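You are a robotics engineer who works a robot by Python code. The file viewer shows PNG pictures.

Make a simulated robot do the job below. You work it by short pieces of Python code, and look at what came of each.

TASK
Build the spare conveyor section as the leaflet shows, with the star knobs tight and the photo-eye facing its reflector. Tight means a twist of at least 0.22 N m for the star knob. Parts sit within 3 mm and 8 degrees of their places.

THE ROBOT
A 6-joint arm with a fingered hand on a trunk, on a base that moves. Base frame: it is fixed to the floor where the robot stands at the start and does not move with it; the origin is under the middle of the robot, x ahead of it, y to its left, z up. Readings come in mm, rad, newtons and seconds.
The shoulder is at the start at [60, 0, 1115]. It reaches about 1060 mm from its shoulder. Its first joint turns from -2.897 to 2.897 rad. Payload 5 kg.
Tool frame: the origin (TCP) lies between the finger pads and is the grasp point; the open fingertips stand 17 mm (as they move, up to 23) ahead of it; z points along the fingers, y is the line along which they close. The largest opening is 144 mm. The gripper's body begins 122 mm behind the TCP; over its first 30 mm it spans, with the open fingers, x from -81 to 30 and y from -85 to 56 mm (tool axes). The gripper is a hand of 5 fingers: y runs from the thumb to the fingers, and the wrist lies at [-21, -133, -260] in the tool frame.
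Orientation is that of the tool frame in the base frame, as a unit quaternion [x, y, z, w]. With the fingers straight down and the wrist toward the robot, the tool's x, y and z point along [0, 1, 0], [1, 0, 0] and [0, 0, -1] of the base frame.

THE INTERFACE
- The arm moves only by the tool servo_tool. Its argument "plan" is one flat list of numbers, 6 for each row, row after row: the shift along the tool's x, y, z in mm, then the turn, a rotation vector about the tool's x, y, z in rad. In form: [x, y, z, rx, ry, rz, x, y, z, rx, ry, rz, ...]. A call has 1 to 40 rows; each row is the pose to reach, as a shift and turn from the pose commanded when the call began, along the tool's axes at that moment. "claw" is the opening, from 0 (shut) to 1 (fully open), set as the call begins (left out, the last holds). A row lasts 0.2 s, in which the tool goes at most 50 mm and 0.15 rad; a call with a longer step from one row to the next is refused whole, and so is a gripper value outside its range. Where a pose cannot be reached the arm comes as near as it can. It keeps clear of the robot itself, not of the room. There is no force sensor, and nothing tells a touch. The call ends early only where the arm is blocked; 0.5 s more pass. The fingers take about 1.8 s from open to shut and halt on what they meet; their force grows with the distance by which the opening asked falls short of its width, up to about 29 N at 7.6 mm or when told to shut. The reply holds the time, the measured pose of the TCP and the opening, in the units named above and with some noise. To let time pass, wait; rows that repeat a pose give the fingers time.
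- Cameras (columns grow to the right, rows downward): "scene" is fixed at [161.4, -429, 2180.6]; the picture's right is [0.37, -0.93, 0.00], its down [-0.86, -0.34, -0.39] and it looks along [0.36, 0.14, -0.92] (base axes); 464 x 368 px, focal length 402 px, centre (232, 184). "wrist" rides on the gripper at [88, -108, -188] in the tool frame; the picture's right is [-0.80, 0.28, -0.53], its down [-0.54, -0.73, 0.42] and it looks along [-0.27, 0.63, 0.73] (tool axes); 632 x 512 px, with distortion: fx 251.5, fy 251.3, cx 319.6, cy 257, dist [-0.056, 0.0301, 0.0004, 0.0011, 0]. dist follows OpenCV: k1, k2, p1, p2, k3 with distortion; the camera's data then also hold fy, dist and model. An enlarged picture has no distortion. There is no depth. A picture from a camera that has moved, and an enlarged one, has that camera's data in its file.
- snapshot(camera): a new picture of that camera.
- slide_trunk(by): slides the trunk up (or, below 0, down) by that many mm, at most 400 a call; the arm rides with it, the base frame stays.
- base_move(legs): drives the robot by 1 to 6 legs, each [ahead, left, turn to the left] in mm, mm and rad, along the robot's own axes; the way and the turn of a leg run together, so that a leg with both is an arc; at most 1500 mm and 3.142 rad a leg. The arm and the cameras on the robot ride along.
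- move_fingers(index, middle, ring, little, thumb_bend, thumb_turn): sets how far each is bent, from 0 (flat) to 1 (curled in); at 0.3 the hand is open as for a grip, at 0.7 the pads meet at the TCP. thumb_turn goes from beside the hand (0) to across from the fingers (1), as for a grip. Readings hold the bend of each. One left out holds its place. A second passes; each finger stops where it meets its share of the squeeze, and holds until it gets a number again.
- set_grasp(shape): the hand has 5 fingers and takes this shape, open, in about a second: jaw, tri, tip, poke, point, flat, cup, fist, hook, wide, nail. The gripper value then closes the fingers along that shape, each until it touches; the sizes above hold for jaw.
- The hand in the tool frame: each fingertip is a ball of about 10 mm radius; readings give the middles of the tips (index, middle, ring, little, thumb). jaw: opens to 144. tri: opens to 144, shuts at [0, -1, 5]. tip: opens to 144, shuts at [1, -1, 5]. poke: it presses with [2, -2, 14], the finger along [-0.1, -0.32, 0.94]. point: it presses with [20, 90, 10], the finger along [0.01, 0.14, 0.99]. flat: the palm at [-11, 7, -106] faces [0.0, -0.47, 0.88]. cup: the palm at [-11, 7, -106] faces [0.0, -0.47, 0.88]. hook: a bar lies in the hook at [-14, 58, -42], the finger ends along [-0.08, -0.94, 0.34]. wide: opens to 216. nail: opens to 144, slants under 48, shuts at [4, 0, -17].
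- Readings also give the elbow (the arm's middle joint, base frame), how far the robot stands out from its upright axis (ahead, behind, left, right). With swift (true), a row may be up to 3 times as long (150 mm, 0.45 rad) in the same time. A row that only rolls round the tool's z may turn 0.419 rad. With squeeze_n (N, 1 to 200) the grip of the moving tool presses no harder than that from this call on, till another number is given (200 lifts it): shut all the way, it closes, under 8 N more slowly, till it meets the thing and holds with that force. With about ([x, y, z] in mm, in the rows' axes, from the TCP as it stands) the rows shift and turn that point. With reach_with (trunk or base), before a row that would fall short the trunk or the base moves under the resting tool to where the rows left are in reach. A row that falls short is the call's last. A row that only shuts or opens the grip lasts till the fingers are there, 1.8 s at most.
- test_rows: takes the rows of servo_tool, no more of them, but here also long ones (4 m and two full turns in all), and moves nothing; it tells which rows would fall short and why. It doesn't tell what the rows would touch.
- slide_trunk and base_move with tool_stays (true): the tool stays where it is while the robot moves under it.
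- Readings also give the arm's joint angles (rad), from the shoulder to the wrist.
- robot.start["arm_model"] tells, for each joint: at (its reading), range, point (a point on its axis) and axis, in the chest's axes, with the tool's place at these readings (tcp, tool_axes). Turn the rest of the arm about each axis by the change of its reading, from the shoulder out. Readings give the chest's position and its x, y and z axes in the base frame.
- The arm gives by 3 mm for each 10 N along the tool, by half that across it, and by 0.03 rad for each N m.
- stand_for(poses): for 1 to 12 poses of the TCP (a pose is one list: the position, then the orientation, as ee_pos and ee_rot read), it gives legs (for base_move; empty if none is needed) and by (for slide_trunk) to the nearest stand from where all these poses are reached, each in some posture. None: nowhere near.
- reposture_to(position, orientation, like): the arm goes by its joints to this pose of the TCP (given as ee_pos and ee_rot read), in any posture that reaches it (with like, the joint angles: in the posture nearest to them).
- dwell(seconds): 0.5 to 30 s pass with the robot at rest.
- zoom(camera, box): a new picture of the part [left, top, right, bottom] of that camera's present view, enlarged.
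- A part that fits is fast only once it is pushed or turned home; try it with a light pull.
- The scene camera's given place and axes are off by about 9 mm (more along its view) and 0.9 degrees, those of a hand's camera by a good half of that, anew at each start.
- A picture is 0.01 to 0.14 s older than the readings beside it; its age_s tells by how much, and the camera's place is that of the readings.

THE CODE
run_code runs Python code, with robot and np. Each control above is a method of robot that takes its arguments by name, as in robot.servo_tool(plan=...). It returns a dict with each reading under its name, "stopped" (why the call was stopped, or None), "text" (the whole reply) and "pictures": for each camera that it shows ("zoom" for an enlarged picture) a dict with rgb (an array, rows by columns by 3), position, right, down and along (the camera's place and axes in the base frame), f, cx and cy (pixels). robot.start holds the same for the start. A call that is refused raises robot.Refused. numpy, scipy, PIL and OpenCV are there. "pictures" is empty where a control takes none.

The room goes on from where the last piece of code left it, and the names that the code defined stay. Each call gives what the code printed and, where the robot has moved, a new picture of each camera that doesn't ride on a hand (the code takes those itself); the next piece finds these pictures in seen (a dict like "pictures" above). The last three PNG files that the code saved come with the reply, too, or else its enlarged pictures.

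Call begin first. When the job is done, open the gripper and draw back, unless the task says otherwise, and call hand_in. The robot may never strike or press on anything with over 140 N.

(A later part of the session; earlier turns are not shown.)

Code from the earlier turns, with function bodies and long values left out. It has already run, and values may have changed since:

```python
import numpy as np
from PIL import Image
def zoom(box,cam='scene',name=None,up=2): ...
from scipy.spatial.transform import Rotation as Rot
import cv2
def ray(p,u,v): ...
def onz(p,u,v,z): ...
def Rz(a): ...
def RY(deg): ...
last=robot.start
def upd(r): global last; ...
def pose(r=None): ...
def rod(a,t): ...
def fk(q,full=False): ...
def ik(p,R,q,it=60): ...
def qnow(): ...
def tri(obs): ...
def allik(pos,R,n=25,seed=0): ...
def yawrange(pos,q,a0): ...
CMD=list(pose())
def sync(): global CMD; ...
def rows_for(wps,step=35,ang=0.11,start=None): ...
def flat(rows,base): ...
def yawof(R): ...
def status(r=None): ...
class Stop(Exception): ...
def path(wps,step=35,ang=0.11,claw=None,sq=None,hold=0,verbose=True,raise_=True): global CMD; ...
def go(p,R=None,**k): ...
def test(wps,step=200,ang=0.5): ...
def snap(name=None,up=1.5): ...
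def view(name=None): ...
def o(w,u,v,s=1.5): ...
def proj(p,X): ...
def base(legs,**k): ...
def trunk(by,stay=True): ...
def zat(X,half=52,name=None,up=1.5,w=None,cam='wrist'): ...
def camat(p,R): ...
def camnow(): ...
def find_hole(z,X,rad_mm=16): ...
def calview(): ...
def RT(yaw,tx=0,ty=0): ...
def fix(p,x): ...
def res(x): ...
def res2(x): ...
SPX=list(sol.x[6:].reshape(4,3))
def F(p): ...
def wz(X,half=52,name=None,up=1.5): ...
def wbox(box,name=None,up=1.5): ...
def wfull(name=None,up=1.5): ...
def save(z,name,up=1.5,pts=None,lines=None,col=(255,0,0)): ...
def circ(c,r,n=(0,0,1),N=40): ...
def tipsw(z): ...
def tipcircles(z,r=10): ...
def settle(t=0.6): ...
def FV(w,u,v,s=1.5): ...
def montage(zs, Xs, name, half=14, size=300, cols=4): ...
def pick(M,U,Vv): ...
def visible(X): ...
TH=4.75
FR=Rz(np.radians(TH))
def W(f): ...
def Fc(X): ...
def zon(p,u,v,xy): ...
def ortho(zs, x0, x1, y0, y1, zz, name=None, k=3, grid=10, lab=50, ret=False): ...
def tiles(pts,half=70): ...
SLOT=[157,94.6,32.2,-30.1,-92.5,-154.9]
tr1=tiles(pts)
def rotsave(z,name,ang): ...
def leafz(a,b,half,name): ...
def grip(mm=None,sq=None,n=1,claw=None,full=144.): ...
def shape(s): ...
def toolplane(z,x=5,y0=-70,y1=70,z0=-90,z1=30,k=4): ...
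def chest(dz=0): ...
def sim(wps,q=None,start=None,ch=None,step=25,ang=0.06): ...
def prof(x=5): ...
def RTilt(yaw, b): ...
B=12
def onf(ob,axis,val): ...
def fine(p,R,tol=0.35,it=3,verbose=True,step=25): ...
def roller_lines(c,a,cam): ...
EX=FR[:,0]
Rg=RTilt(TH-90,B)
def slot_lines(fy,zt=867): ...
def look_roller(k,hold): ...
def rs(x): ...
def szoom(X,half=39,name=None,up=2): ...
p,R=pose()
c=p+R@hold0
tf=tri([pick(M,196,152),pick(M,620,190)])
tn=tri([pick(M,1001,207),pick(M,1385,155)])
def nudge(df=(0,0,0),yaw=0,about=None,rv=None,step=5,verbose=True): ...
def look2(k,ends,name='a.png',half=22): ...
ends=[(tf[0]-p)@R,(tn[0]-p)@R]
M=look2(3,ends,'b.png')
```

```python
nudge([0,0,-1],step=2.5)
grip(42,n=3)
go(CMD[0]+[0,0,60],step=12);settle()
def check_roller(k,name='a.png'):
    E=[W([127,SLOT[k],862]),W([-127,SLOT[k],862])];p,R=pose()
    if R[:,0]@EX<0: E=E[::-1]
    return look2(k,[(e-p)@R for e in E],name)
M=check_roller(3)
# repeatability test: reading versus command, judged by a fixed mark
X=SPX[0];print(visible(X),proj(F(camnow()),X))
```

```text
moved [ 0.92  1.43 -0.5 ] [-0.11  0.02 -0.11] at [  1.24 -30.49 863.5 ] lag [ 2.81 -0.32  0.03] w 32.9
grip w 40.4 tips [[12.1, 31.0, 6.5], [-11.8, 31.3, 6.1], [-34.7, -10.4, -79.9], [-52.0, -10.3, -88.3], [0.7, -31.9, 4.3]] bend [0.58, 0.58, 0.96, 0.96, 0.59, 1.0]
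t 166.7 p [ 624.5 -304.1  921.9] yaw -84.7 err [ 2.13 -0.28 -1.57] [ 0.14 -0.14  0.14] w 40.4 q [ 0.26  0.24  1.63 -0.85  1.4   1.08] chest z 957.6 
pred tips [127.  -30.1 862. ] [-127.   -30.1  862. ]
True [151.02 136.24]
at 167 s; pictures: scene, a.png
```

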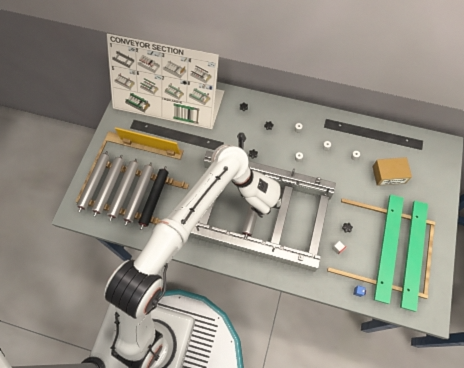

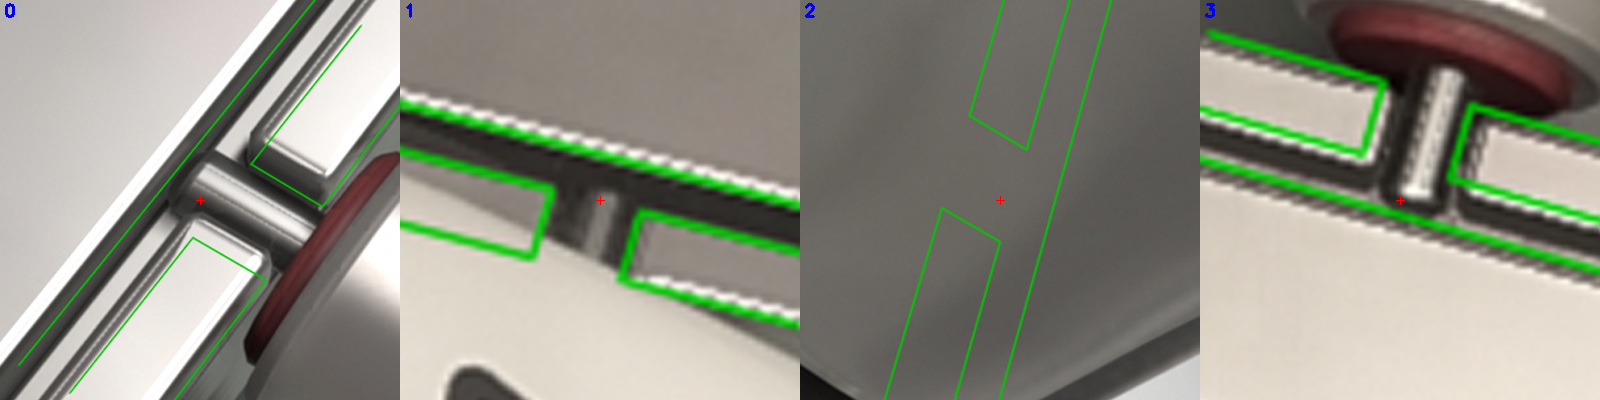

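```python
go(CMD[0]+[0,0,30],verbose=False)
c0=[CMD[0].copy(),CMD[1].copy()]
rng=np.random.default_rng(1);TT=[]
for i in range(12):
    dd=rng.uniform(-1,1,3)*(1.0 if i<6 else 15)
    go(c0[0]+dd,c0[1],verbose=False);settle(0.6)
    z=wz(SPX[0]);c=find_hole(z,SPX[0])
    p,R=pose()
    zc=dict(z);cc=F(camat(*CMD))
    for k in ('position','right','down','along'): zc[k]=cc[k]
    a=onz(z,*c,826)-SPX[0];b=onz(zc,*c,826)-SPX[0]
    TT.append(np.r_[a[:2],b[:2],p-CMD[0],np.degrees(Rot.from_matrix(R@CMD[1].T).as_rotvec())]);print(dd,TT[-1])
TT=np.array(TT);print(TT.mean(0),TT.std(0))
```

```text
[ 0.02  0.9  -0.71] [ 2.33  0.12 -0.84 -1.28  1.21 -1.49 -0.46  0.03 -0.26  0.12]
[ 0.9  -0.38 -0.15] [ 0.9  -2.19 -1.11 -1.78  1.03 -0.71  0.48  0.03 -0.26  0.12]
[ 0.66 -0.18  0.1 ] [ 0.89 -2.21 -1.24 -1.73  1.27 -0.9   0.23  0.03 -0.26  0.12]
[-0.94  0.51  0.08] [ 1.48 -1.28 -0.68 -2.77  1.87 -0.29  0.05  0.03 -0.26  0.12]
[-0.34  0.58 -0.39] [ 2.11 -1.6  -0.79 -2.86  1.17 -0.46 -1.18  0.03 -0.26  0.12]
[-0.09 -0.73 -0.19] [ 0.02 -1.23 -1.21 -2.17  1.32 -0.55  0.92  0.03 -0.26  0.12]
[-8.9  -7.13  7.51] [ 0.76 -1.37 -1.08 -1.31  1.53  0.05 -0.78  0.03 -0.25  0.01]
[-6.59 -0.44 14.42] [ 0.11 -1.71 -0.9  -1.5   1.42 -0.54 -0.09  0.03 -0.25  0.01]
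[13.85  6.74  1.24] [ 2.07 -2.63 -0.44 -1.35  2.18 -1.33 -0.11  0.13  0.1   0.05]
[ -6.69 -10.18  14.1 ] [ 0.58 -1.01 -0.84 -1.25  2.82 -2.2   0.73  0.14 -0.14  0.14]
[  0.48 -11.52   3.7 ] [ 1.3  -2.    0.93 -1.88  0.75 -1.66 -1.18  0.14 -0.14  0.14]
[ 8.3   3.39 12.52] [ 2.13 -1.9   1.02 -2.17 -0.27 -0.47  0.11  0.14 -0.14  0.14]
[ 1.22 -1.58 -0.6  -1.84  1.36 -0.88 -0.11  0.07 -0.2   0.1 ] [0.77 0.69 0.74 0.53 0.73 0.63 0.66 0.05 0.1  0.05]
at 182 s; pictures: scene, 358_zoom.png, 361_zoom.png, 364_zoom.png
```

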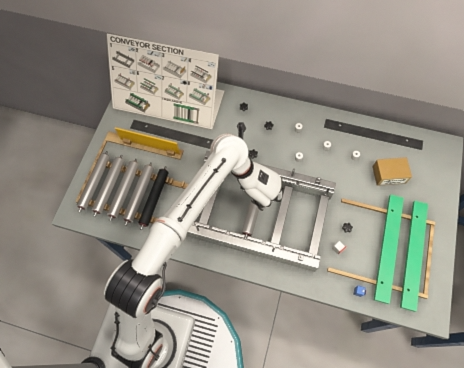

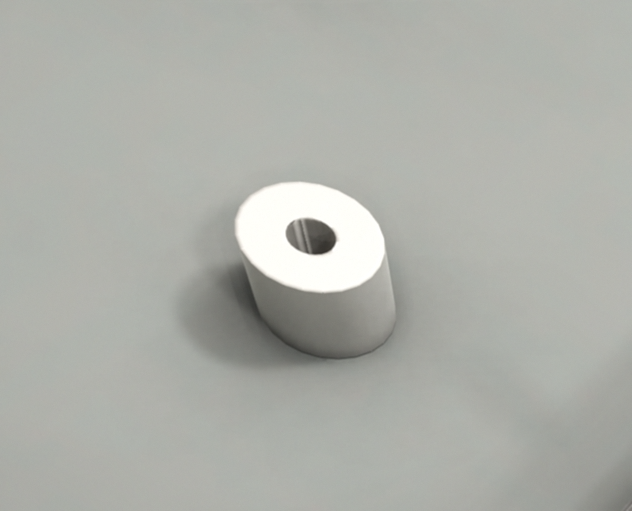

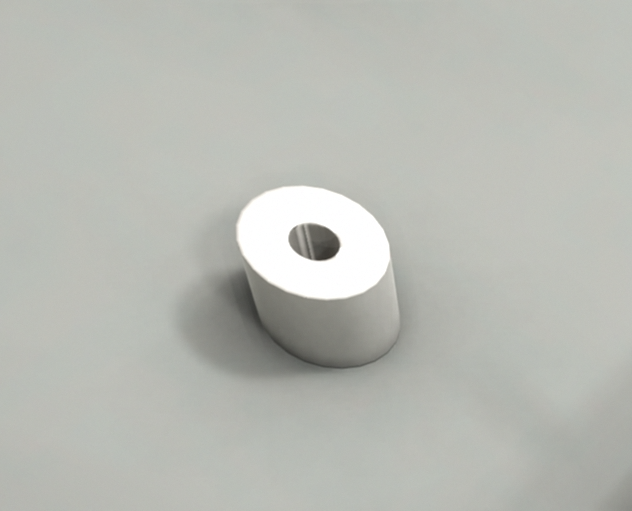

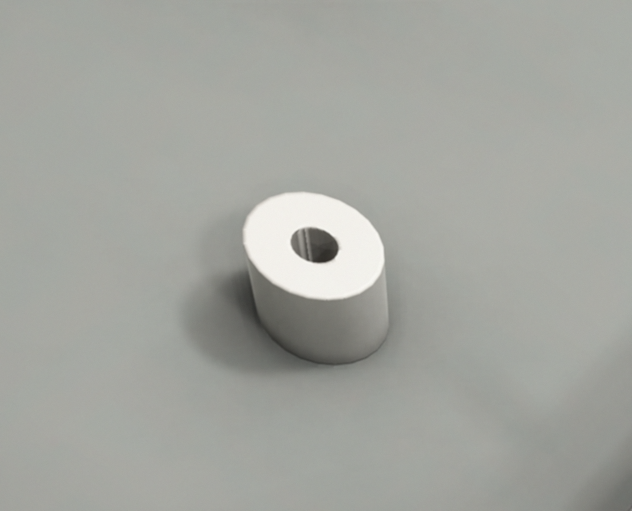

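```python
LAG=np.array([1.2,-0.6,-0.3])
def goto(p,R,step=35,learn=True,verbose=True,**k):
    global LAG
    go(np.array(p,float)-LAG,R,step=step,verbose=False,**k); settle(0.5)
    e=pose()[0]-CMD[0]
    if learn and np.linalg.norm(e-LAG)<4: LAG=0.6*LAG+0.4*e
    if verbose: print('at',Fc(pose()[0]),'err',(pose()[0]-p)@FR,'rot',np.degrees(Rot.from_matrix(pose()[1]@R.T).as_rotvec())@FR,'w',last['width'],'q',qnow())
def pick_roller(fy,R):
    c=W([-58,fy,826]); p=c-R@[0,0,4.0]
    path([(np.r_[CMD[0][:2],max(CMD[0][2],960)],CMD[1]),(np.r_[p[:2],960],R)],verbose=False)
    goto(p+[0,0,45],R)
    z=wbox([130,200,460,470]); save(z,'c.png',up=1.5,lines=roller_lines(c,EX,z['position']))
    goto(p+[0,0,22],R,step=12,verbose=False)
    goto(p,R,step=6,learn=False)
    grip(0,sq=25,n=4);settle()
    go(CMD[0]+[0,0,35],step=8,verbose=False)
    print(last['width'],last['fingertips'])
    assert 30<last['width']<40
def hover_roller(k,R,ends):
    c=(ends[0]+ends[1])/2; p=W([0,SLOT[k],880])-R@c
    path([(np.r_[CMD[0][:2],965],CMD[1]),(np.r_[p[:2],965],R)],verbose=False,step=30)
    goto(p+[0,0,25],R,step=20,verbose=False)
    goto(p,R,step=8)
    return look2(k,ends)
E0=[np.array([128.3,0.5,4.0]),np.array([-128.3,0.5,4.0])]
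pick_roller(331.2,Rg)
M=hover_roller(4,Rg,E0)
```

```text
at [-60.42 329.96 874.5 ] err [-2.42 -0.41 -0.41] rot [-0.17 -0.08  0.43] w 40.4 q [-0.46  0.23  1.77 -0.89  1.63  1.68]
at [-58.72 329.92 829.9 ] err [-0.72 -0.45 -0.01] rot [-0.06 -0.08  0.43] w 39.2 q [-0.46  0.28  1.82 -0.85  1.51  1.77]
grip w 32.3 tips [[12.9, 26.2, 6.5], [-12.5, 25.5, 4.9], [-34.2, -9.1, -92.4], [-51.7, -7.7, -98.9], [-0.8, -26.3, 4.0]] bend [0.61, 0.61, 1.0, 1.0, 0.61, 1.0]
31.0 [[13.6, 26.3, 6.1], [-11.3, 26.5, 6.4], [-35.4, -7.1, -93.0], [-51.9, -8.0, -99.9], [-0.8, -26.3, 4.0]]
at [  2.14 -92.17 883.7 ] err [ 2.14  0.67 -0.32] rot [-0.06 -0.08  0.43] w 31.3 q [ 0.37  0.32  1.62 -0.82  1.27  1.06]
pred tips [130.44 -90.88 879.86] [-126.16  -92.79  879.5 ]
at 201 s; pictures: scene, c.png, a.png
```

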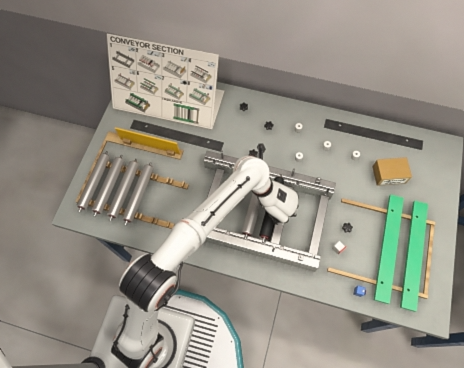

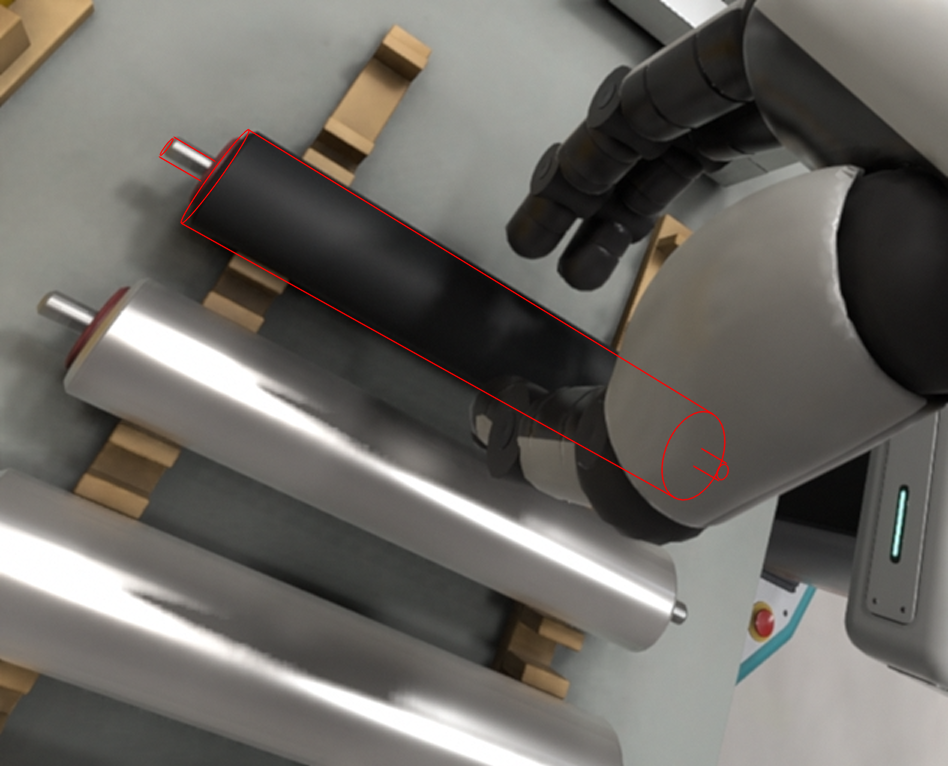

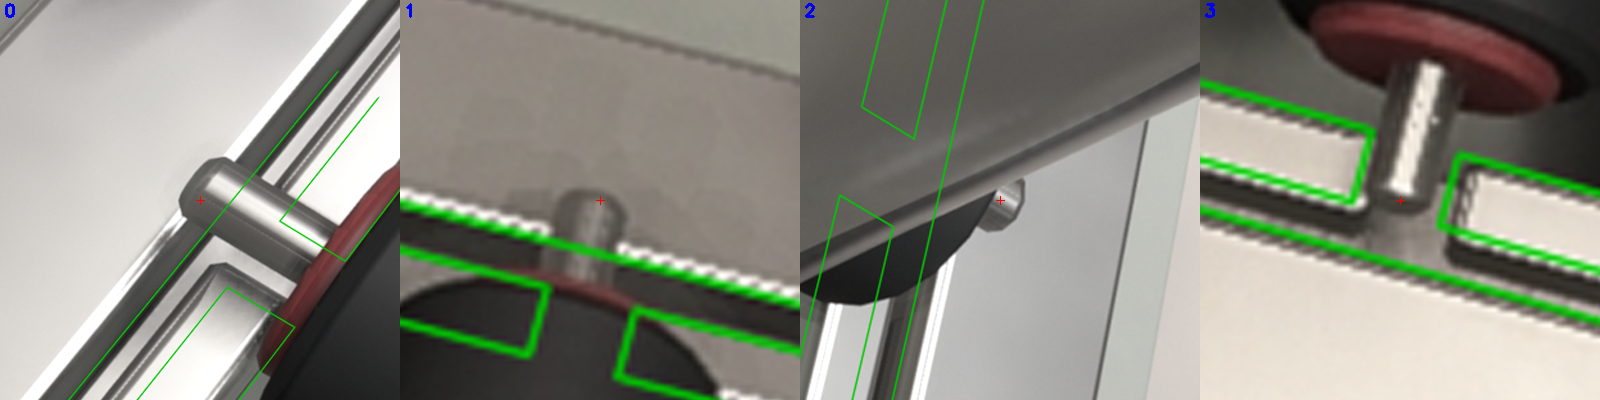

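```python
CMD[0]=CMD[0]+LAG; CMD[1]=pose()[1]; LAG=np.zeros(3)
def learn(a=0.4):
    p,R=pose(); e=p-CMD[0]; rv=Rot.from_matrix(R@CMD[1].T).as_rotvec()
    if np.linalg.norm(e)<4 and np.linalg.norm(rv)<0.02:
        CMD[0]=CMD[0]+a*e; CMD[1]=Rot.from_rotvec(a*rv).as_matrix()@CMD[1]
_learn=learn
def goto(p,R,step=35,learn=True,verbose=True,**k):
    go(np.array(p,float),R,step=step,verbose=False,**k); settle(0.5)
    if learn: _learn()
    if verbose: print('at',Fc(pose()[0]),'err',(pose()[0]-p)@FR,'rot',np.degrees(Rot.from_matrix(pose()[1]@R.T).as_rotvec())@FR,'w',last['width'],'q',qnow())
nudge([-2.2,-1.3,-7],-0.35,step=3)
M=look2(4,E0)
```

```text
moved [-2.99 -2.16 -6.5 ] [ 0.12  0.06 -0.57] at [ -0.85 -94.33 877.2 ] lag [ 0.49 -0.46  0.31] w 31.3
pred tips [127.45 -94.31 873.24] [-129.15  -93.66  873.13]
at 203 s; pictures: scene, a.png
```

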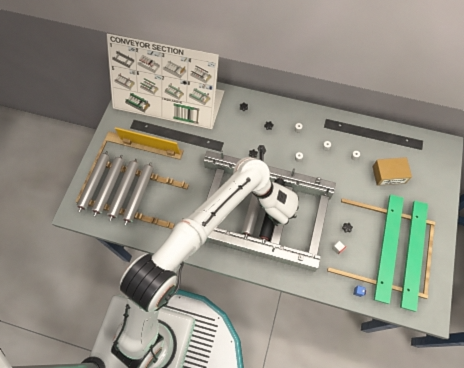

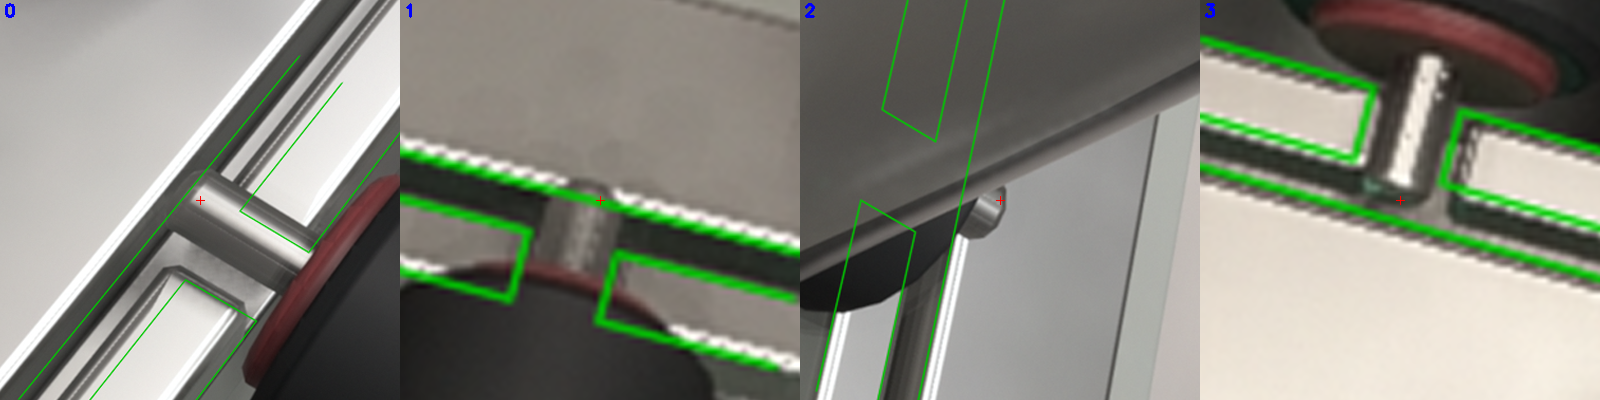

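```python
nudge([-0.3,0.3,-11.5],step=2.5)
M=look2(4,E0);print(last['fingertips'])
```

```text
moved [ -1.35   0.71 -11.3 ] [0. 0. 0.] at [ -2.2  -93.62 865.9 ] lag [-0.55 -0.04  0.51] w 31.3
pred tips [126.1  -93.59 861.94] [-130.5   -92.95  861.83]
[[13.6, 26.3, 6.1], [-11.3, 26.5, 6.4], [-35.4, -7.1, -93.0], [-51.9, -8.0, -99.9], [1.2, -26.0, 3.8]]
at 205 s; pictures: scene, a.png
```

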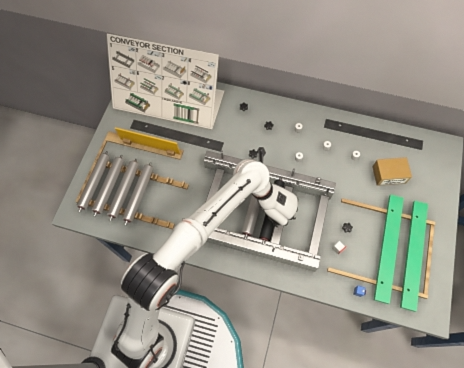

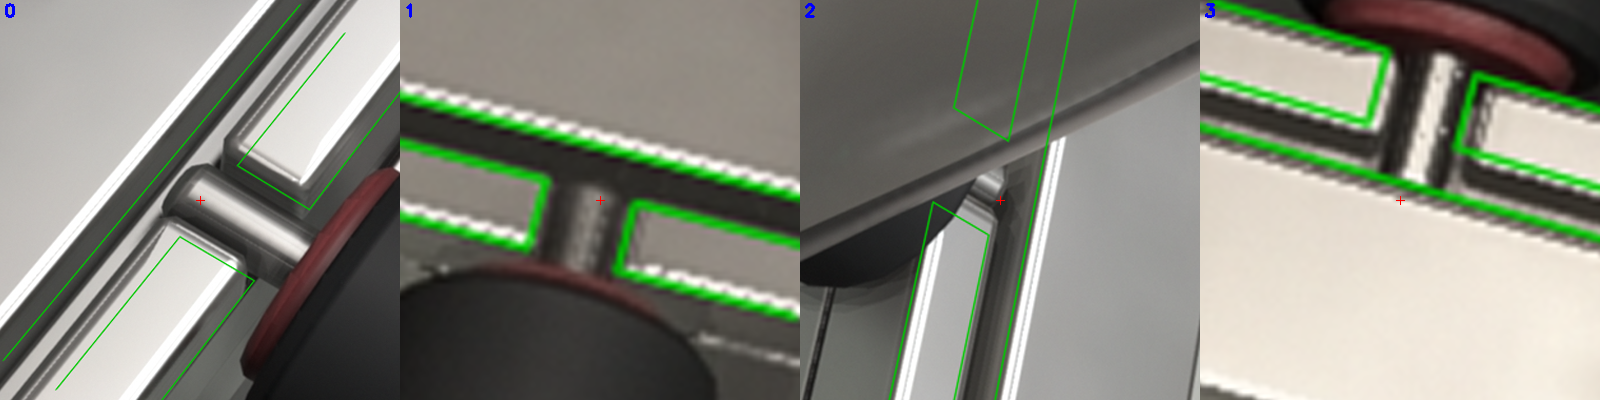

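```python
def release_roller(k,dz=-1.5):
    nudge([0,0,dz],step=2.5,verbose=False)
    grip(42,n=3)
    go(CMD[0]+[0,0,30],step=8,verbose=False);go(CMD[0]+[0,0,50],step=20,verbose=False);settle()
    check_roller(k,'b.png')
release_roller(4,-2)
pick_roller(390.3,Rg)
M=hover_roller(5,Rg,E0)
```

```text
grip w 42.6 tips [[11.4, 31.2, 6.0], [-11.1, 31.3, 5.6], [-35.0, -7.5, -88.6], [-52.9, -10.3, -97.3], [0.2, -30.4, 3.2]] bend [0.58, 0.58, 1.0, 1.0, 0.57, 1.0]
pred tips [127.  -92.5 862. ] [-127.   -92.5  862. ]
at [-56.19 389.41 877.5 ] err [ 1.81 -0.06  2.59] rot [-0.17 -0.03 -0.03] w 41.5 q [-0.55  0.32  1.64 -0.9   1.73  1.71]
at [-56.2  389.21 831.1 ] err [ 1.8  -0.26  1.19] rot [-0.17 -0.02 -0.14] w 42.5 q [-0.55  0.36  1.7  -0.85  1.6   1.81]
grip w 32.4 tips [[12.3, 25.4, 6.0], [-13.4, 27.1, 5.2], [-34.5, -8.8, -88.5], [-50.9, -9.4, -98.3], [0.6, -25.7, 3.9]] bend [0.61, 0.61, 1.0, 1.0, 0.61, 1.0]
32.1 [[12.3, 25.4, 6.0], [-13.4, 27.1, 5.2], [-35.3, -5.3, -92.9], [-52.6, -7.3, -99.1], [-1.4, -27.0, 4.6]]
at [  -0.3  -154.08  883.6 ] err [-0.3   1.16 -0.42] rot [ 0.19  0.31 -0.11] w 31.3 q [ 0.47  0.39  1.53 -0.8   1.26  0.95]
pred tips [ 127.98 -153.97  878.89] [-128.62 -153.49  880.28]
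at 232 s; pictures: scene, b.png, c.png, a.png
```

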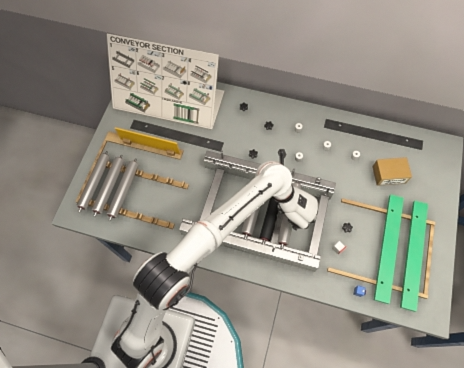

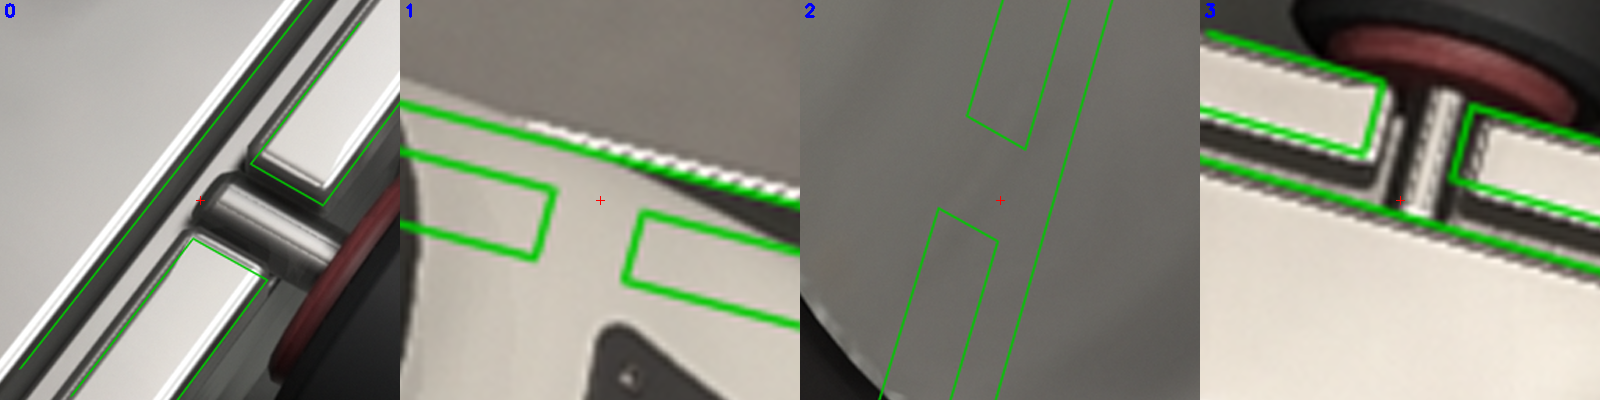

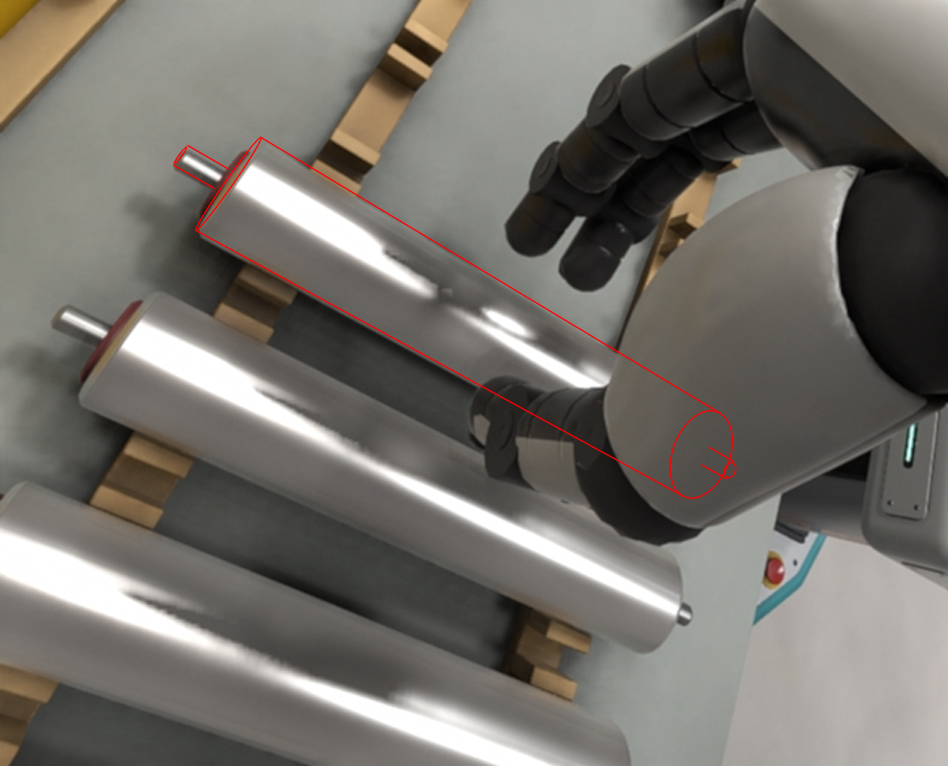

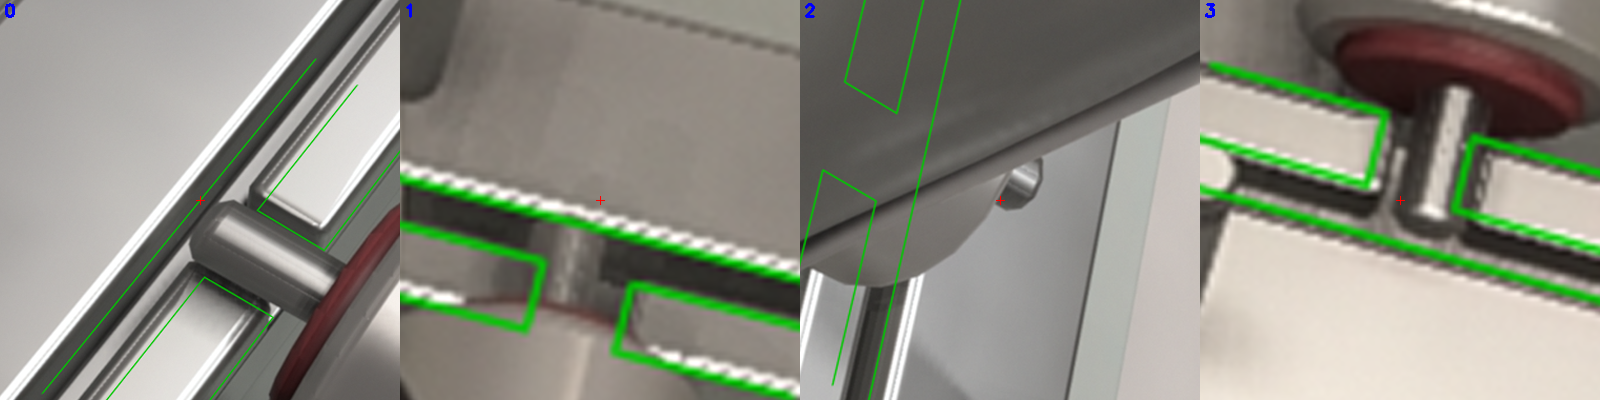

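```python
def ends_from(M,picks,shifts=None):
    # picks: 4 pixel picks (or None); returns tips in tool frame
    p,R=pose();out=[]
    for j in (0,2):
        ob=[pick(M,*picks[j+i]) for i in (0,1) if picks[j+i]]
        X,r=tri(ob);print(Fc(X),r);out.append((X-p)@R)
    return out
E1=ends_from(M,[(205,222),(577,217),(1022,186),(1428,222)])
nudge([2.2,-0.9,-7],-1.03,step=3)
M=look2(5,E1)
```

```text
[ 126.27 -152.36  877.21] [0.29 0.29]
[-130.51 -156.49  880.97] [0.61 0.61]
moved [ 1.81  0.05 -6.8 ] [ 0.1  -0.37 -0.85] at [   1.51 -154.03  876.8 ] lag [-0.57  1.65 -0.05] w 31.3
pred tips [ 128.13 -154.17  871.24] [-128.7  -154.52  873.32]
at 233 s; pictures: scene, a.png
```

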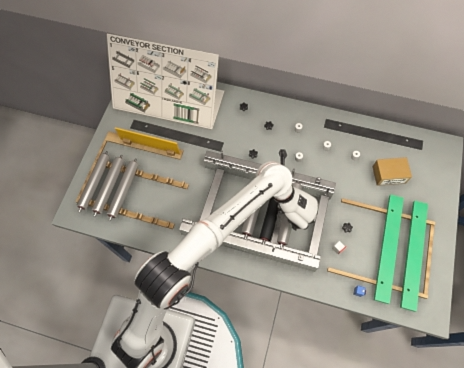

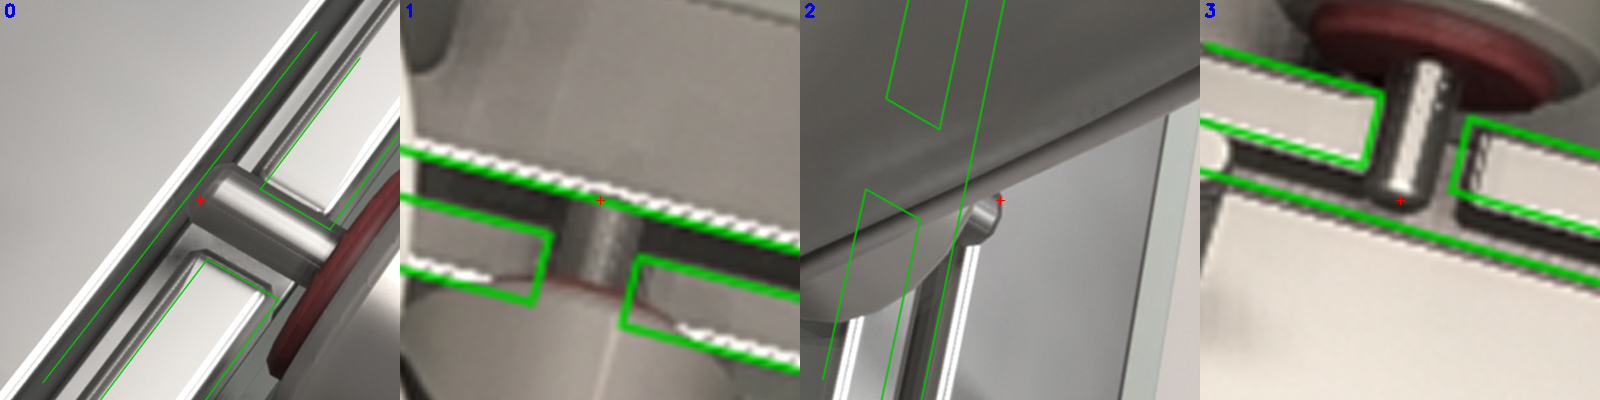

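```python
nudge([0,-0.3,-11],0.15,step=2.5)
M=look2(5,E1);print(last['fingertips'])
```

```text
moved [  0.21  -2.33 -12.1 ] [0.01 0.11 0.01] at [   1.72 -156.36  864.7 ] lag [-0.36 -0.38 -1.15] w 31.3
pred tips [ 128.33 -156.47  858.89] [-128.5  -156.87  861.47]
[[13.2, 25.9, 5.9], [-12.4, 25.8, 6.0], [-35.3, -5.3, -92.9], [-51.8, -7.5, -100.5], [-0.2, -26.7, 4.0]]
at 235 s; pictures: scene, a.png
```

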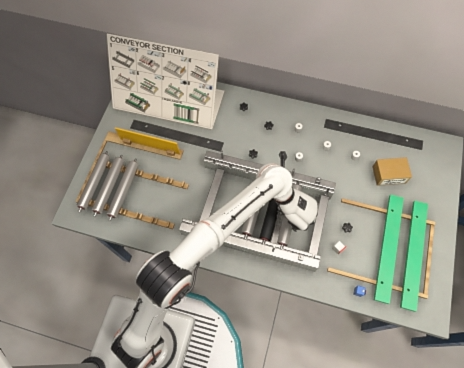

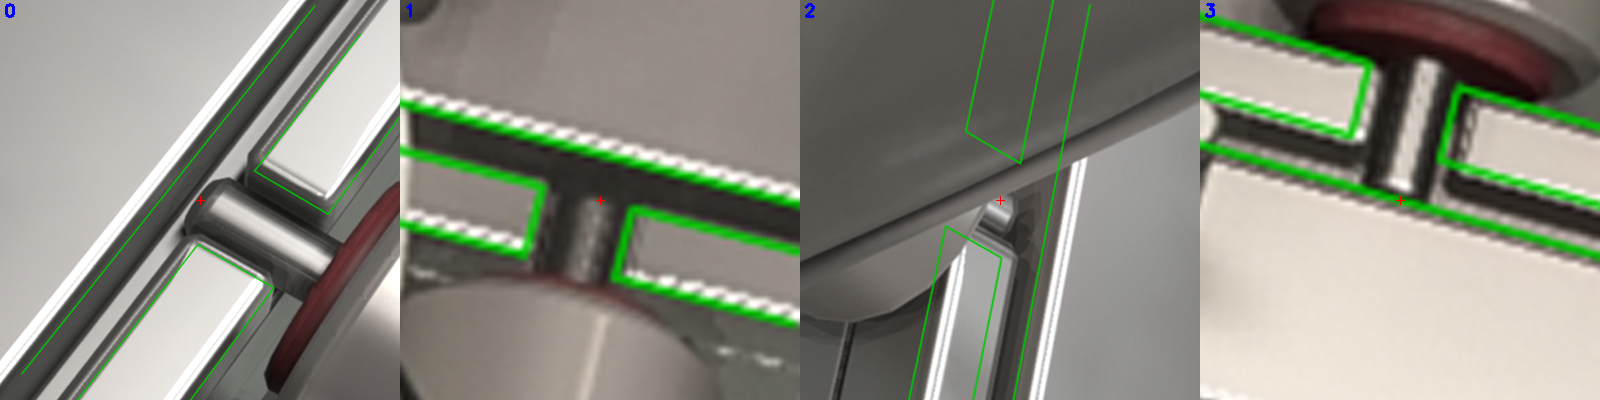

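```python
release_roller(5,-0.5)
Rh=RTilt(TH+90,B)
wps=[(W([0,-100,1000]),Rg),(W([-20,200,1020]),RTilt(TH,B)),(W([-58,569,980]),Rh),(W([-58,569,830]),Rh),(W([-58,569,965]),Rh),(W([0,32,965]),Rh),(W([0,32,862]),Rh)]
for n in range(2,8):
    ok,Qs,mx=sim(wps[:n]);print(n,ok,Qs[-1],mx)
```

```text
grip w 42.0 tips [[13.3, 30.7, 5.2], [-11.7, 31.4, 6.0], [-34.7, -9.0, -87.1], [-52.3, -10.8, -93.7], [0.3, -32.0, 4.2]] bend [0.58, 0.58, 0.98, 1.0, 0.58, 1.0]
pred tips [ 127.  -154.9  862. ] [-127.  -154.9  862. ]
2 True [ 0.   -0.05  1.74 -0.33  1.19 -0.31] 0.05064384013780332
3 True [-0.56  0.41  1.26 -0.04  1.47 -1.51] 0.05064384013780332
4 True [-0.56  0.49  1.52  0.16  1.1  -1.53] 0.06931620809776495
5 True [-0.56  0.41  1.3  -0.02  1.43 -1.5 ] 0.06931620809776495
6 True [ 0.39  0.42  1.28 -0.23  1.96 -2.6 ] 0.06931620809776495
7 True [ 0.39  0.47  1.46 -0.09  1.66 -2.56] 0.06931620809776495
at 241 s; pictures: scene, b.png
```

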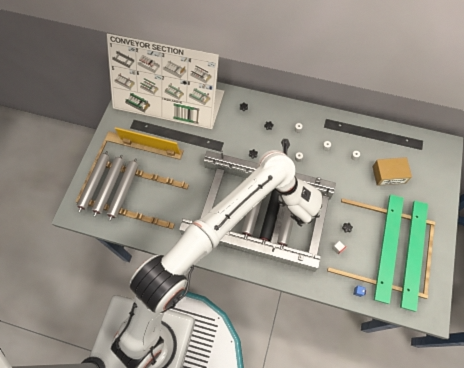

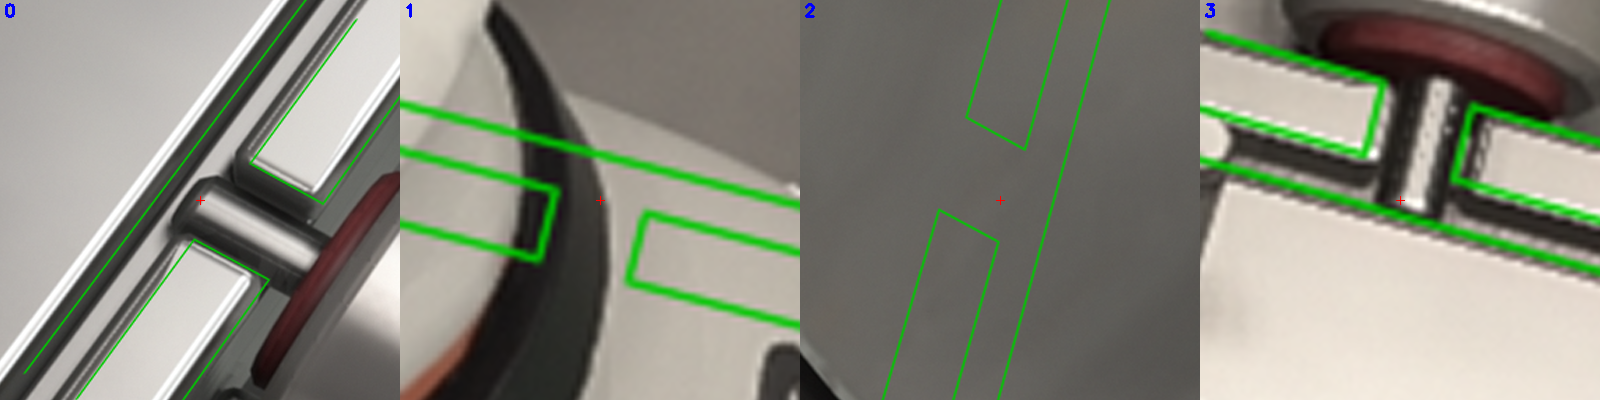

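```python
path(wps[:3])
c=W([-58,569.5,826]);goto(c-Rh@[0,0,4]+[0,0,50],Rh)
z=wbox([130,150,460,420]); save(z,'b.png',up=1.5,lines=roller_lines(c,EX,z['position']))
s=szoom(W([-20,570,810]),45,'c.png')
a=ortho([z],-200,140,480,640,808,k=3);b=ortho(tr1,-200,140,480,640,808,k=3);c_=ortho([s],-200,140,480,640,808,k=3)
Image.fromarray(np.hstack([a,b,c_])).save('a.png')
```

```text
t 249.1 p [519.2 289.7 978.7] yaw 94.5 err [ 2.68  1.08 -1.3 ] [ 0.17 -0.1  -0.24] w 42.4 q [-0.55  0.42  1.25 -0.04  1.47 -1.51] chest z 957.9 
at [-56.93 571.3  879.9 ] err [ 1.07  0.96 -0.01] rot [ 0.05 -0.09 -0.13] w 42.9 q [-0.55  0.46  1.44  0.09  1.22 -1.51]
at 251 s; pictures: scene, b.png, c.png, a.png
```

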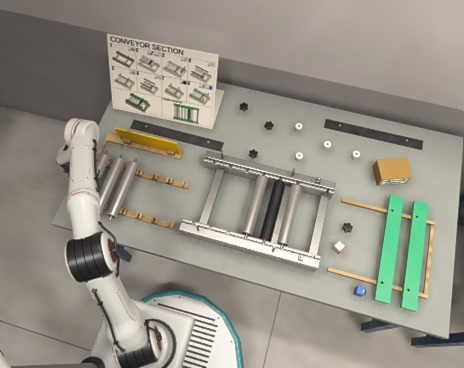

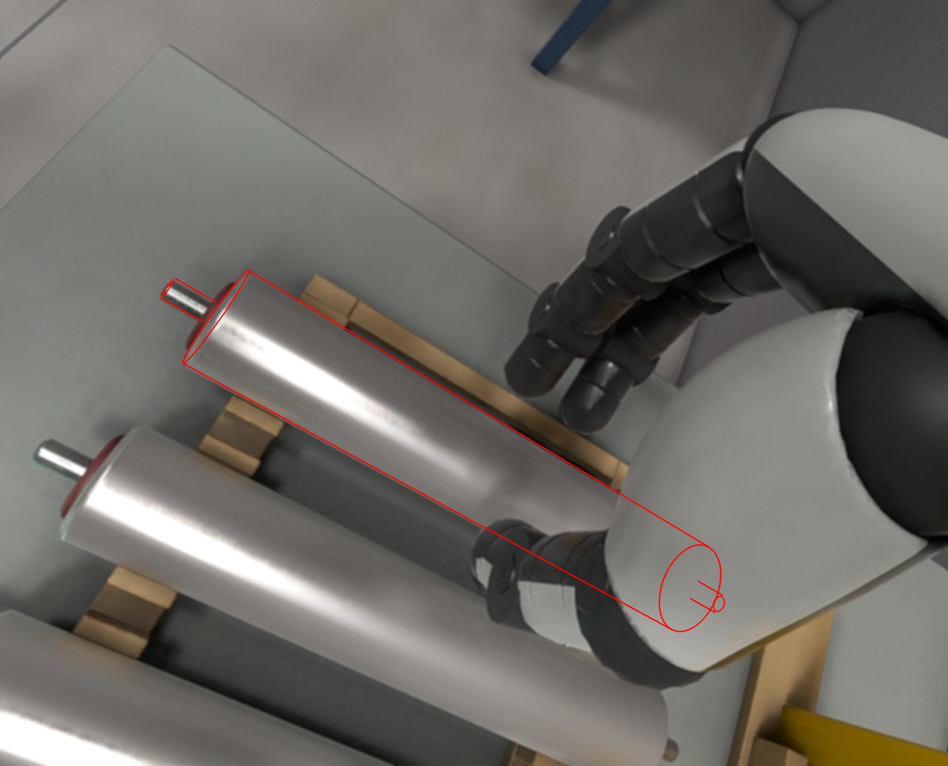

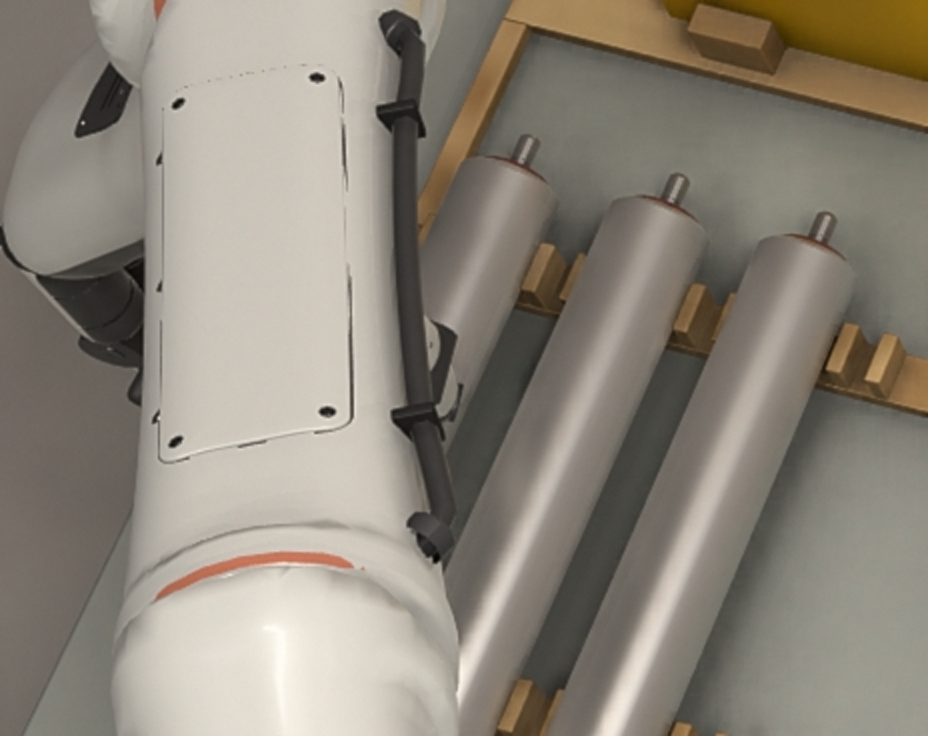

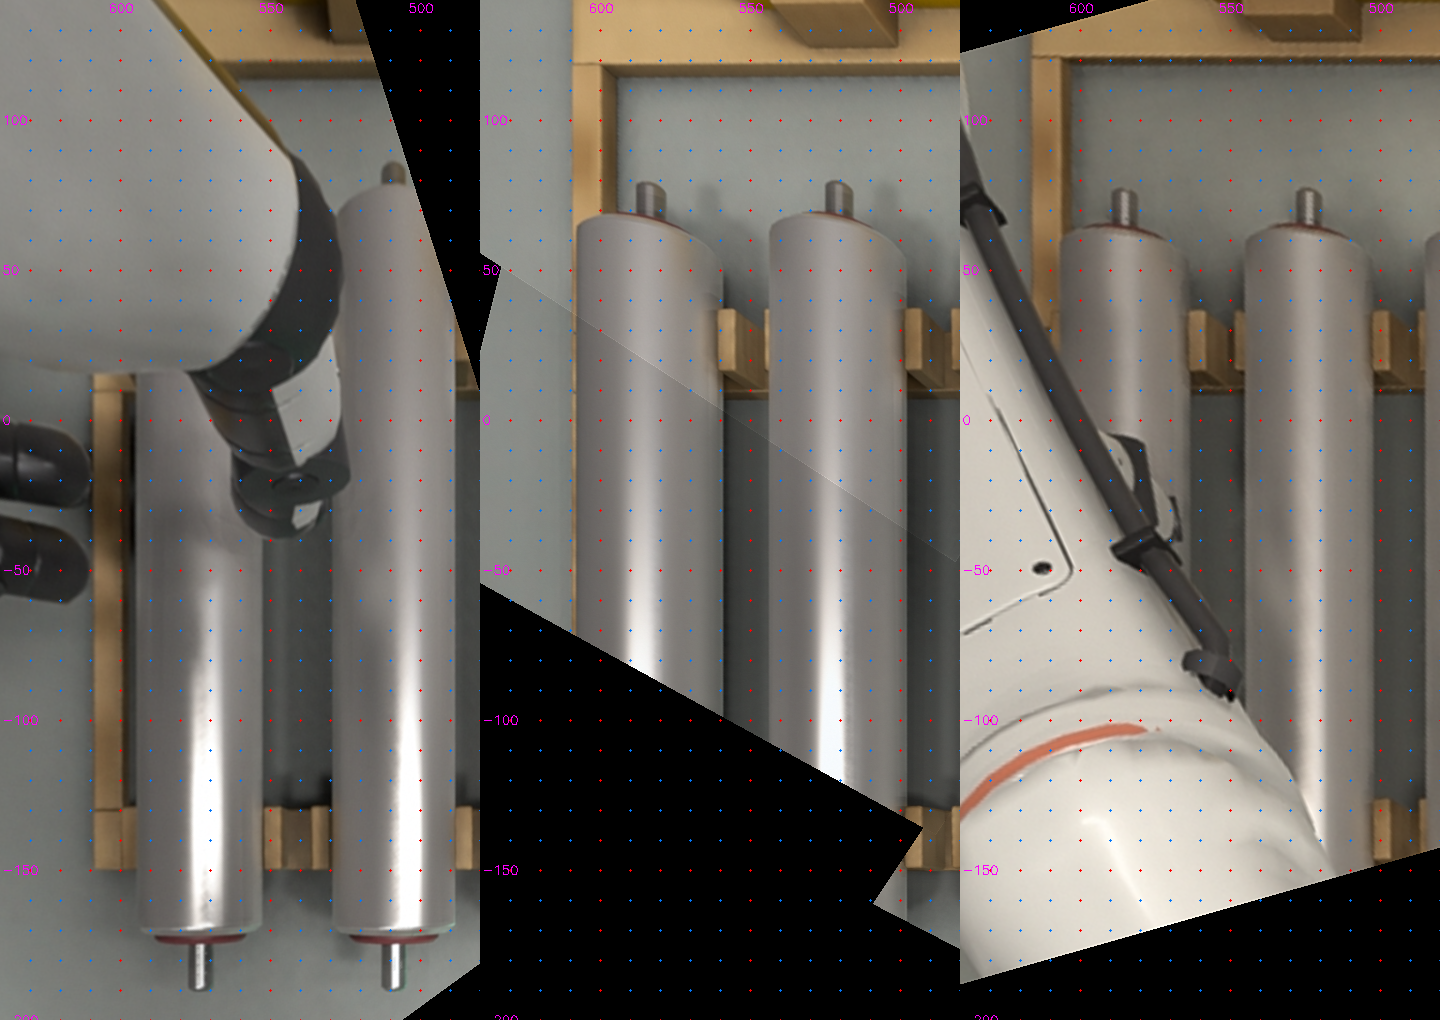

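```python
def pick_roller(fy,R,dz=0,travel=True):
    c=W([-58,fy,826]); p=c-R@[0,0,4.0]+[0,0,dz]
    if travel:
        path([(np.r_[CMD[0][:2],max(CMD[0][2],960)],CMD[1]),(np.r_[p[:2],960],R)],verbose=False)
    goto(p+[0,0,45],R)
    z=wbox([130,200,460,470]); save(z,'c.png',up=1.5,lines=roller_lines(c,EX,z['position']))
    goto(p+[0,0,22],R,step=12,verbose=False)
    goto(p,R,step=6,learn=False)
    grip(0,sq=25,n=4);settle()
    go(CMD[0]+[0,0,35],step=8,verbose=False)
    print(last['width'],last['fingertips'])
    assert 30<last['width']<40
grip(40.5,n=2)
pick_roller(569.7,RTilt(TH+90,7),dz=1.2,travel=False)
E0b=[np.array([128.3,0.5,5.0]),np.array([-128.3,0.5,5.0])]
M=hover_roller(2,Rh,E0b)
```

```text
grip w 43.0 tips [[12.1, 29.9, 5.4], [-12.6, 31.6, 4.9], [-34.4, -9.3, -79.6], [-51.0, -12.1, -88.1], [-0.5, -31.1, 3.7]] bend [0.59, 0.59, 0.95, 0.96, 0.58, 1.0]
at [-57.49 569.34 875.8 ] err [ 0.51 -0.85 -0.37] rot [-0.35 -0.16 -0.03] w 43.0 q [-0.52  0.43  1.51  0.22  1.15 -1.59]
at [-57.47 570.84 830.5 ] err [ 0.53  0.65 -0.67] rot [ 0.11  0.05 -0.04] w 38.5 q [-0.52  0.47  1.57  0.3   1.05 -1.63]
grip w 30.1 tips [[12.1, 25.8, 5.8], [-13.3, 26.5, 5.6], [-34.9, -8.4, -90.2], [-51.8, -8.8, -97.7], [0.5, -27.2, 4.2]] bend [0.61, 0.61, 1.0, 1.0, 0.62, 1.0]
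29.8 [[12.1, 25.8, 5.8], [-13.3, 26.5, 5.6], [-35.2, -6.9, -93.1], [-51.1, -7.4, -99.8], [0.5, -27.2, 4.2]]
Traceback (most recent call last):
  File "code50", line 15, in <module>
    pick_roller(569.7,RTilt(TH+90,7),dz=1.2,travel=False)
    ~~~~~~~~~~~^^^^^^^^^^^^^^^^^^^^^^^^^^^^^^^^^^^^^^^^^^
  File "code50", line 13, in pick_roller
    assert 30<last['width']<40
           ^^^^^^^^^^^^^^^^^^^
AssertionError
at 260 s; pictures: scene, c.png
```

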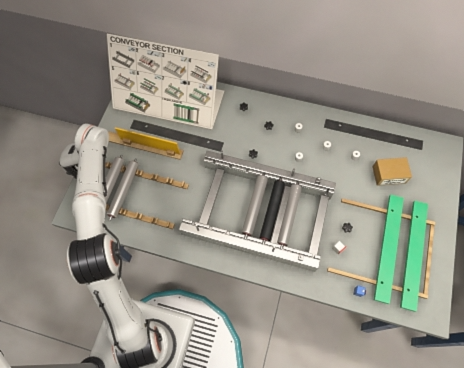

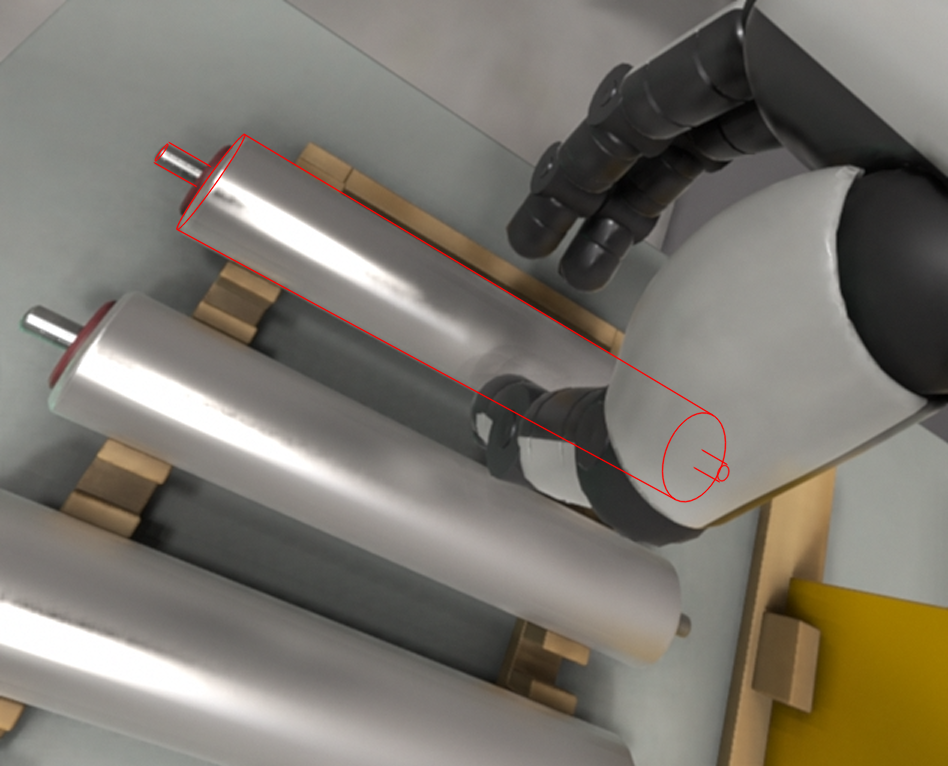

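```python
settle();p,R=pose();print(last['width'],last['fingertips'])
z=wbox([130,200,460,470]); save(z,'c.png',up=1.5,lines=roller_lines(p+R@[0,0,5],R[:,0],z['position']))
```

```text
29.8 [[12.1, 25.8, 5.8], [-13.3, 26.5, 5.6], [-35.2, -6.9, -93.1], [-51.1, -7.4, -99.8], [0.5, -27.2, 4.2]]
at 260 s; pictures: scene, c.png
```

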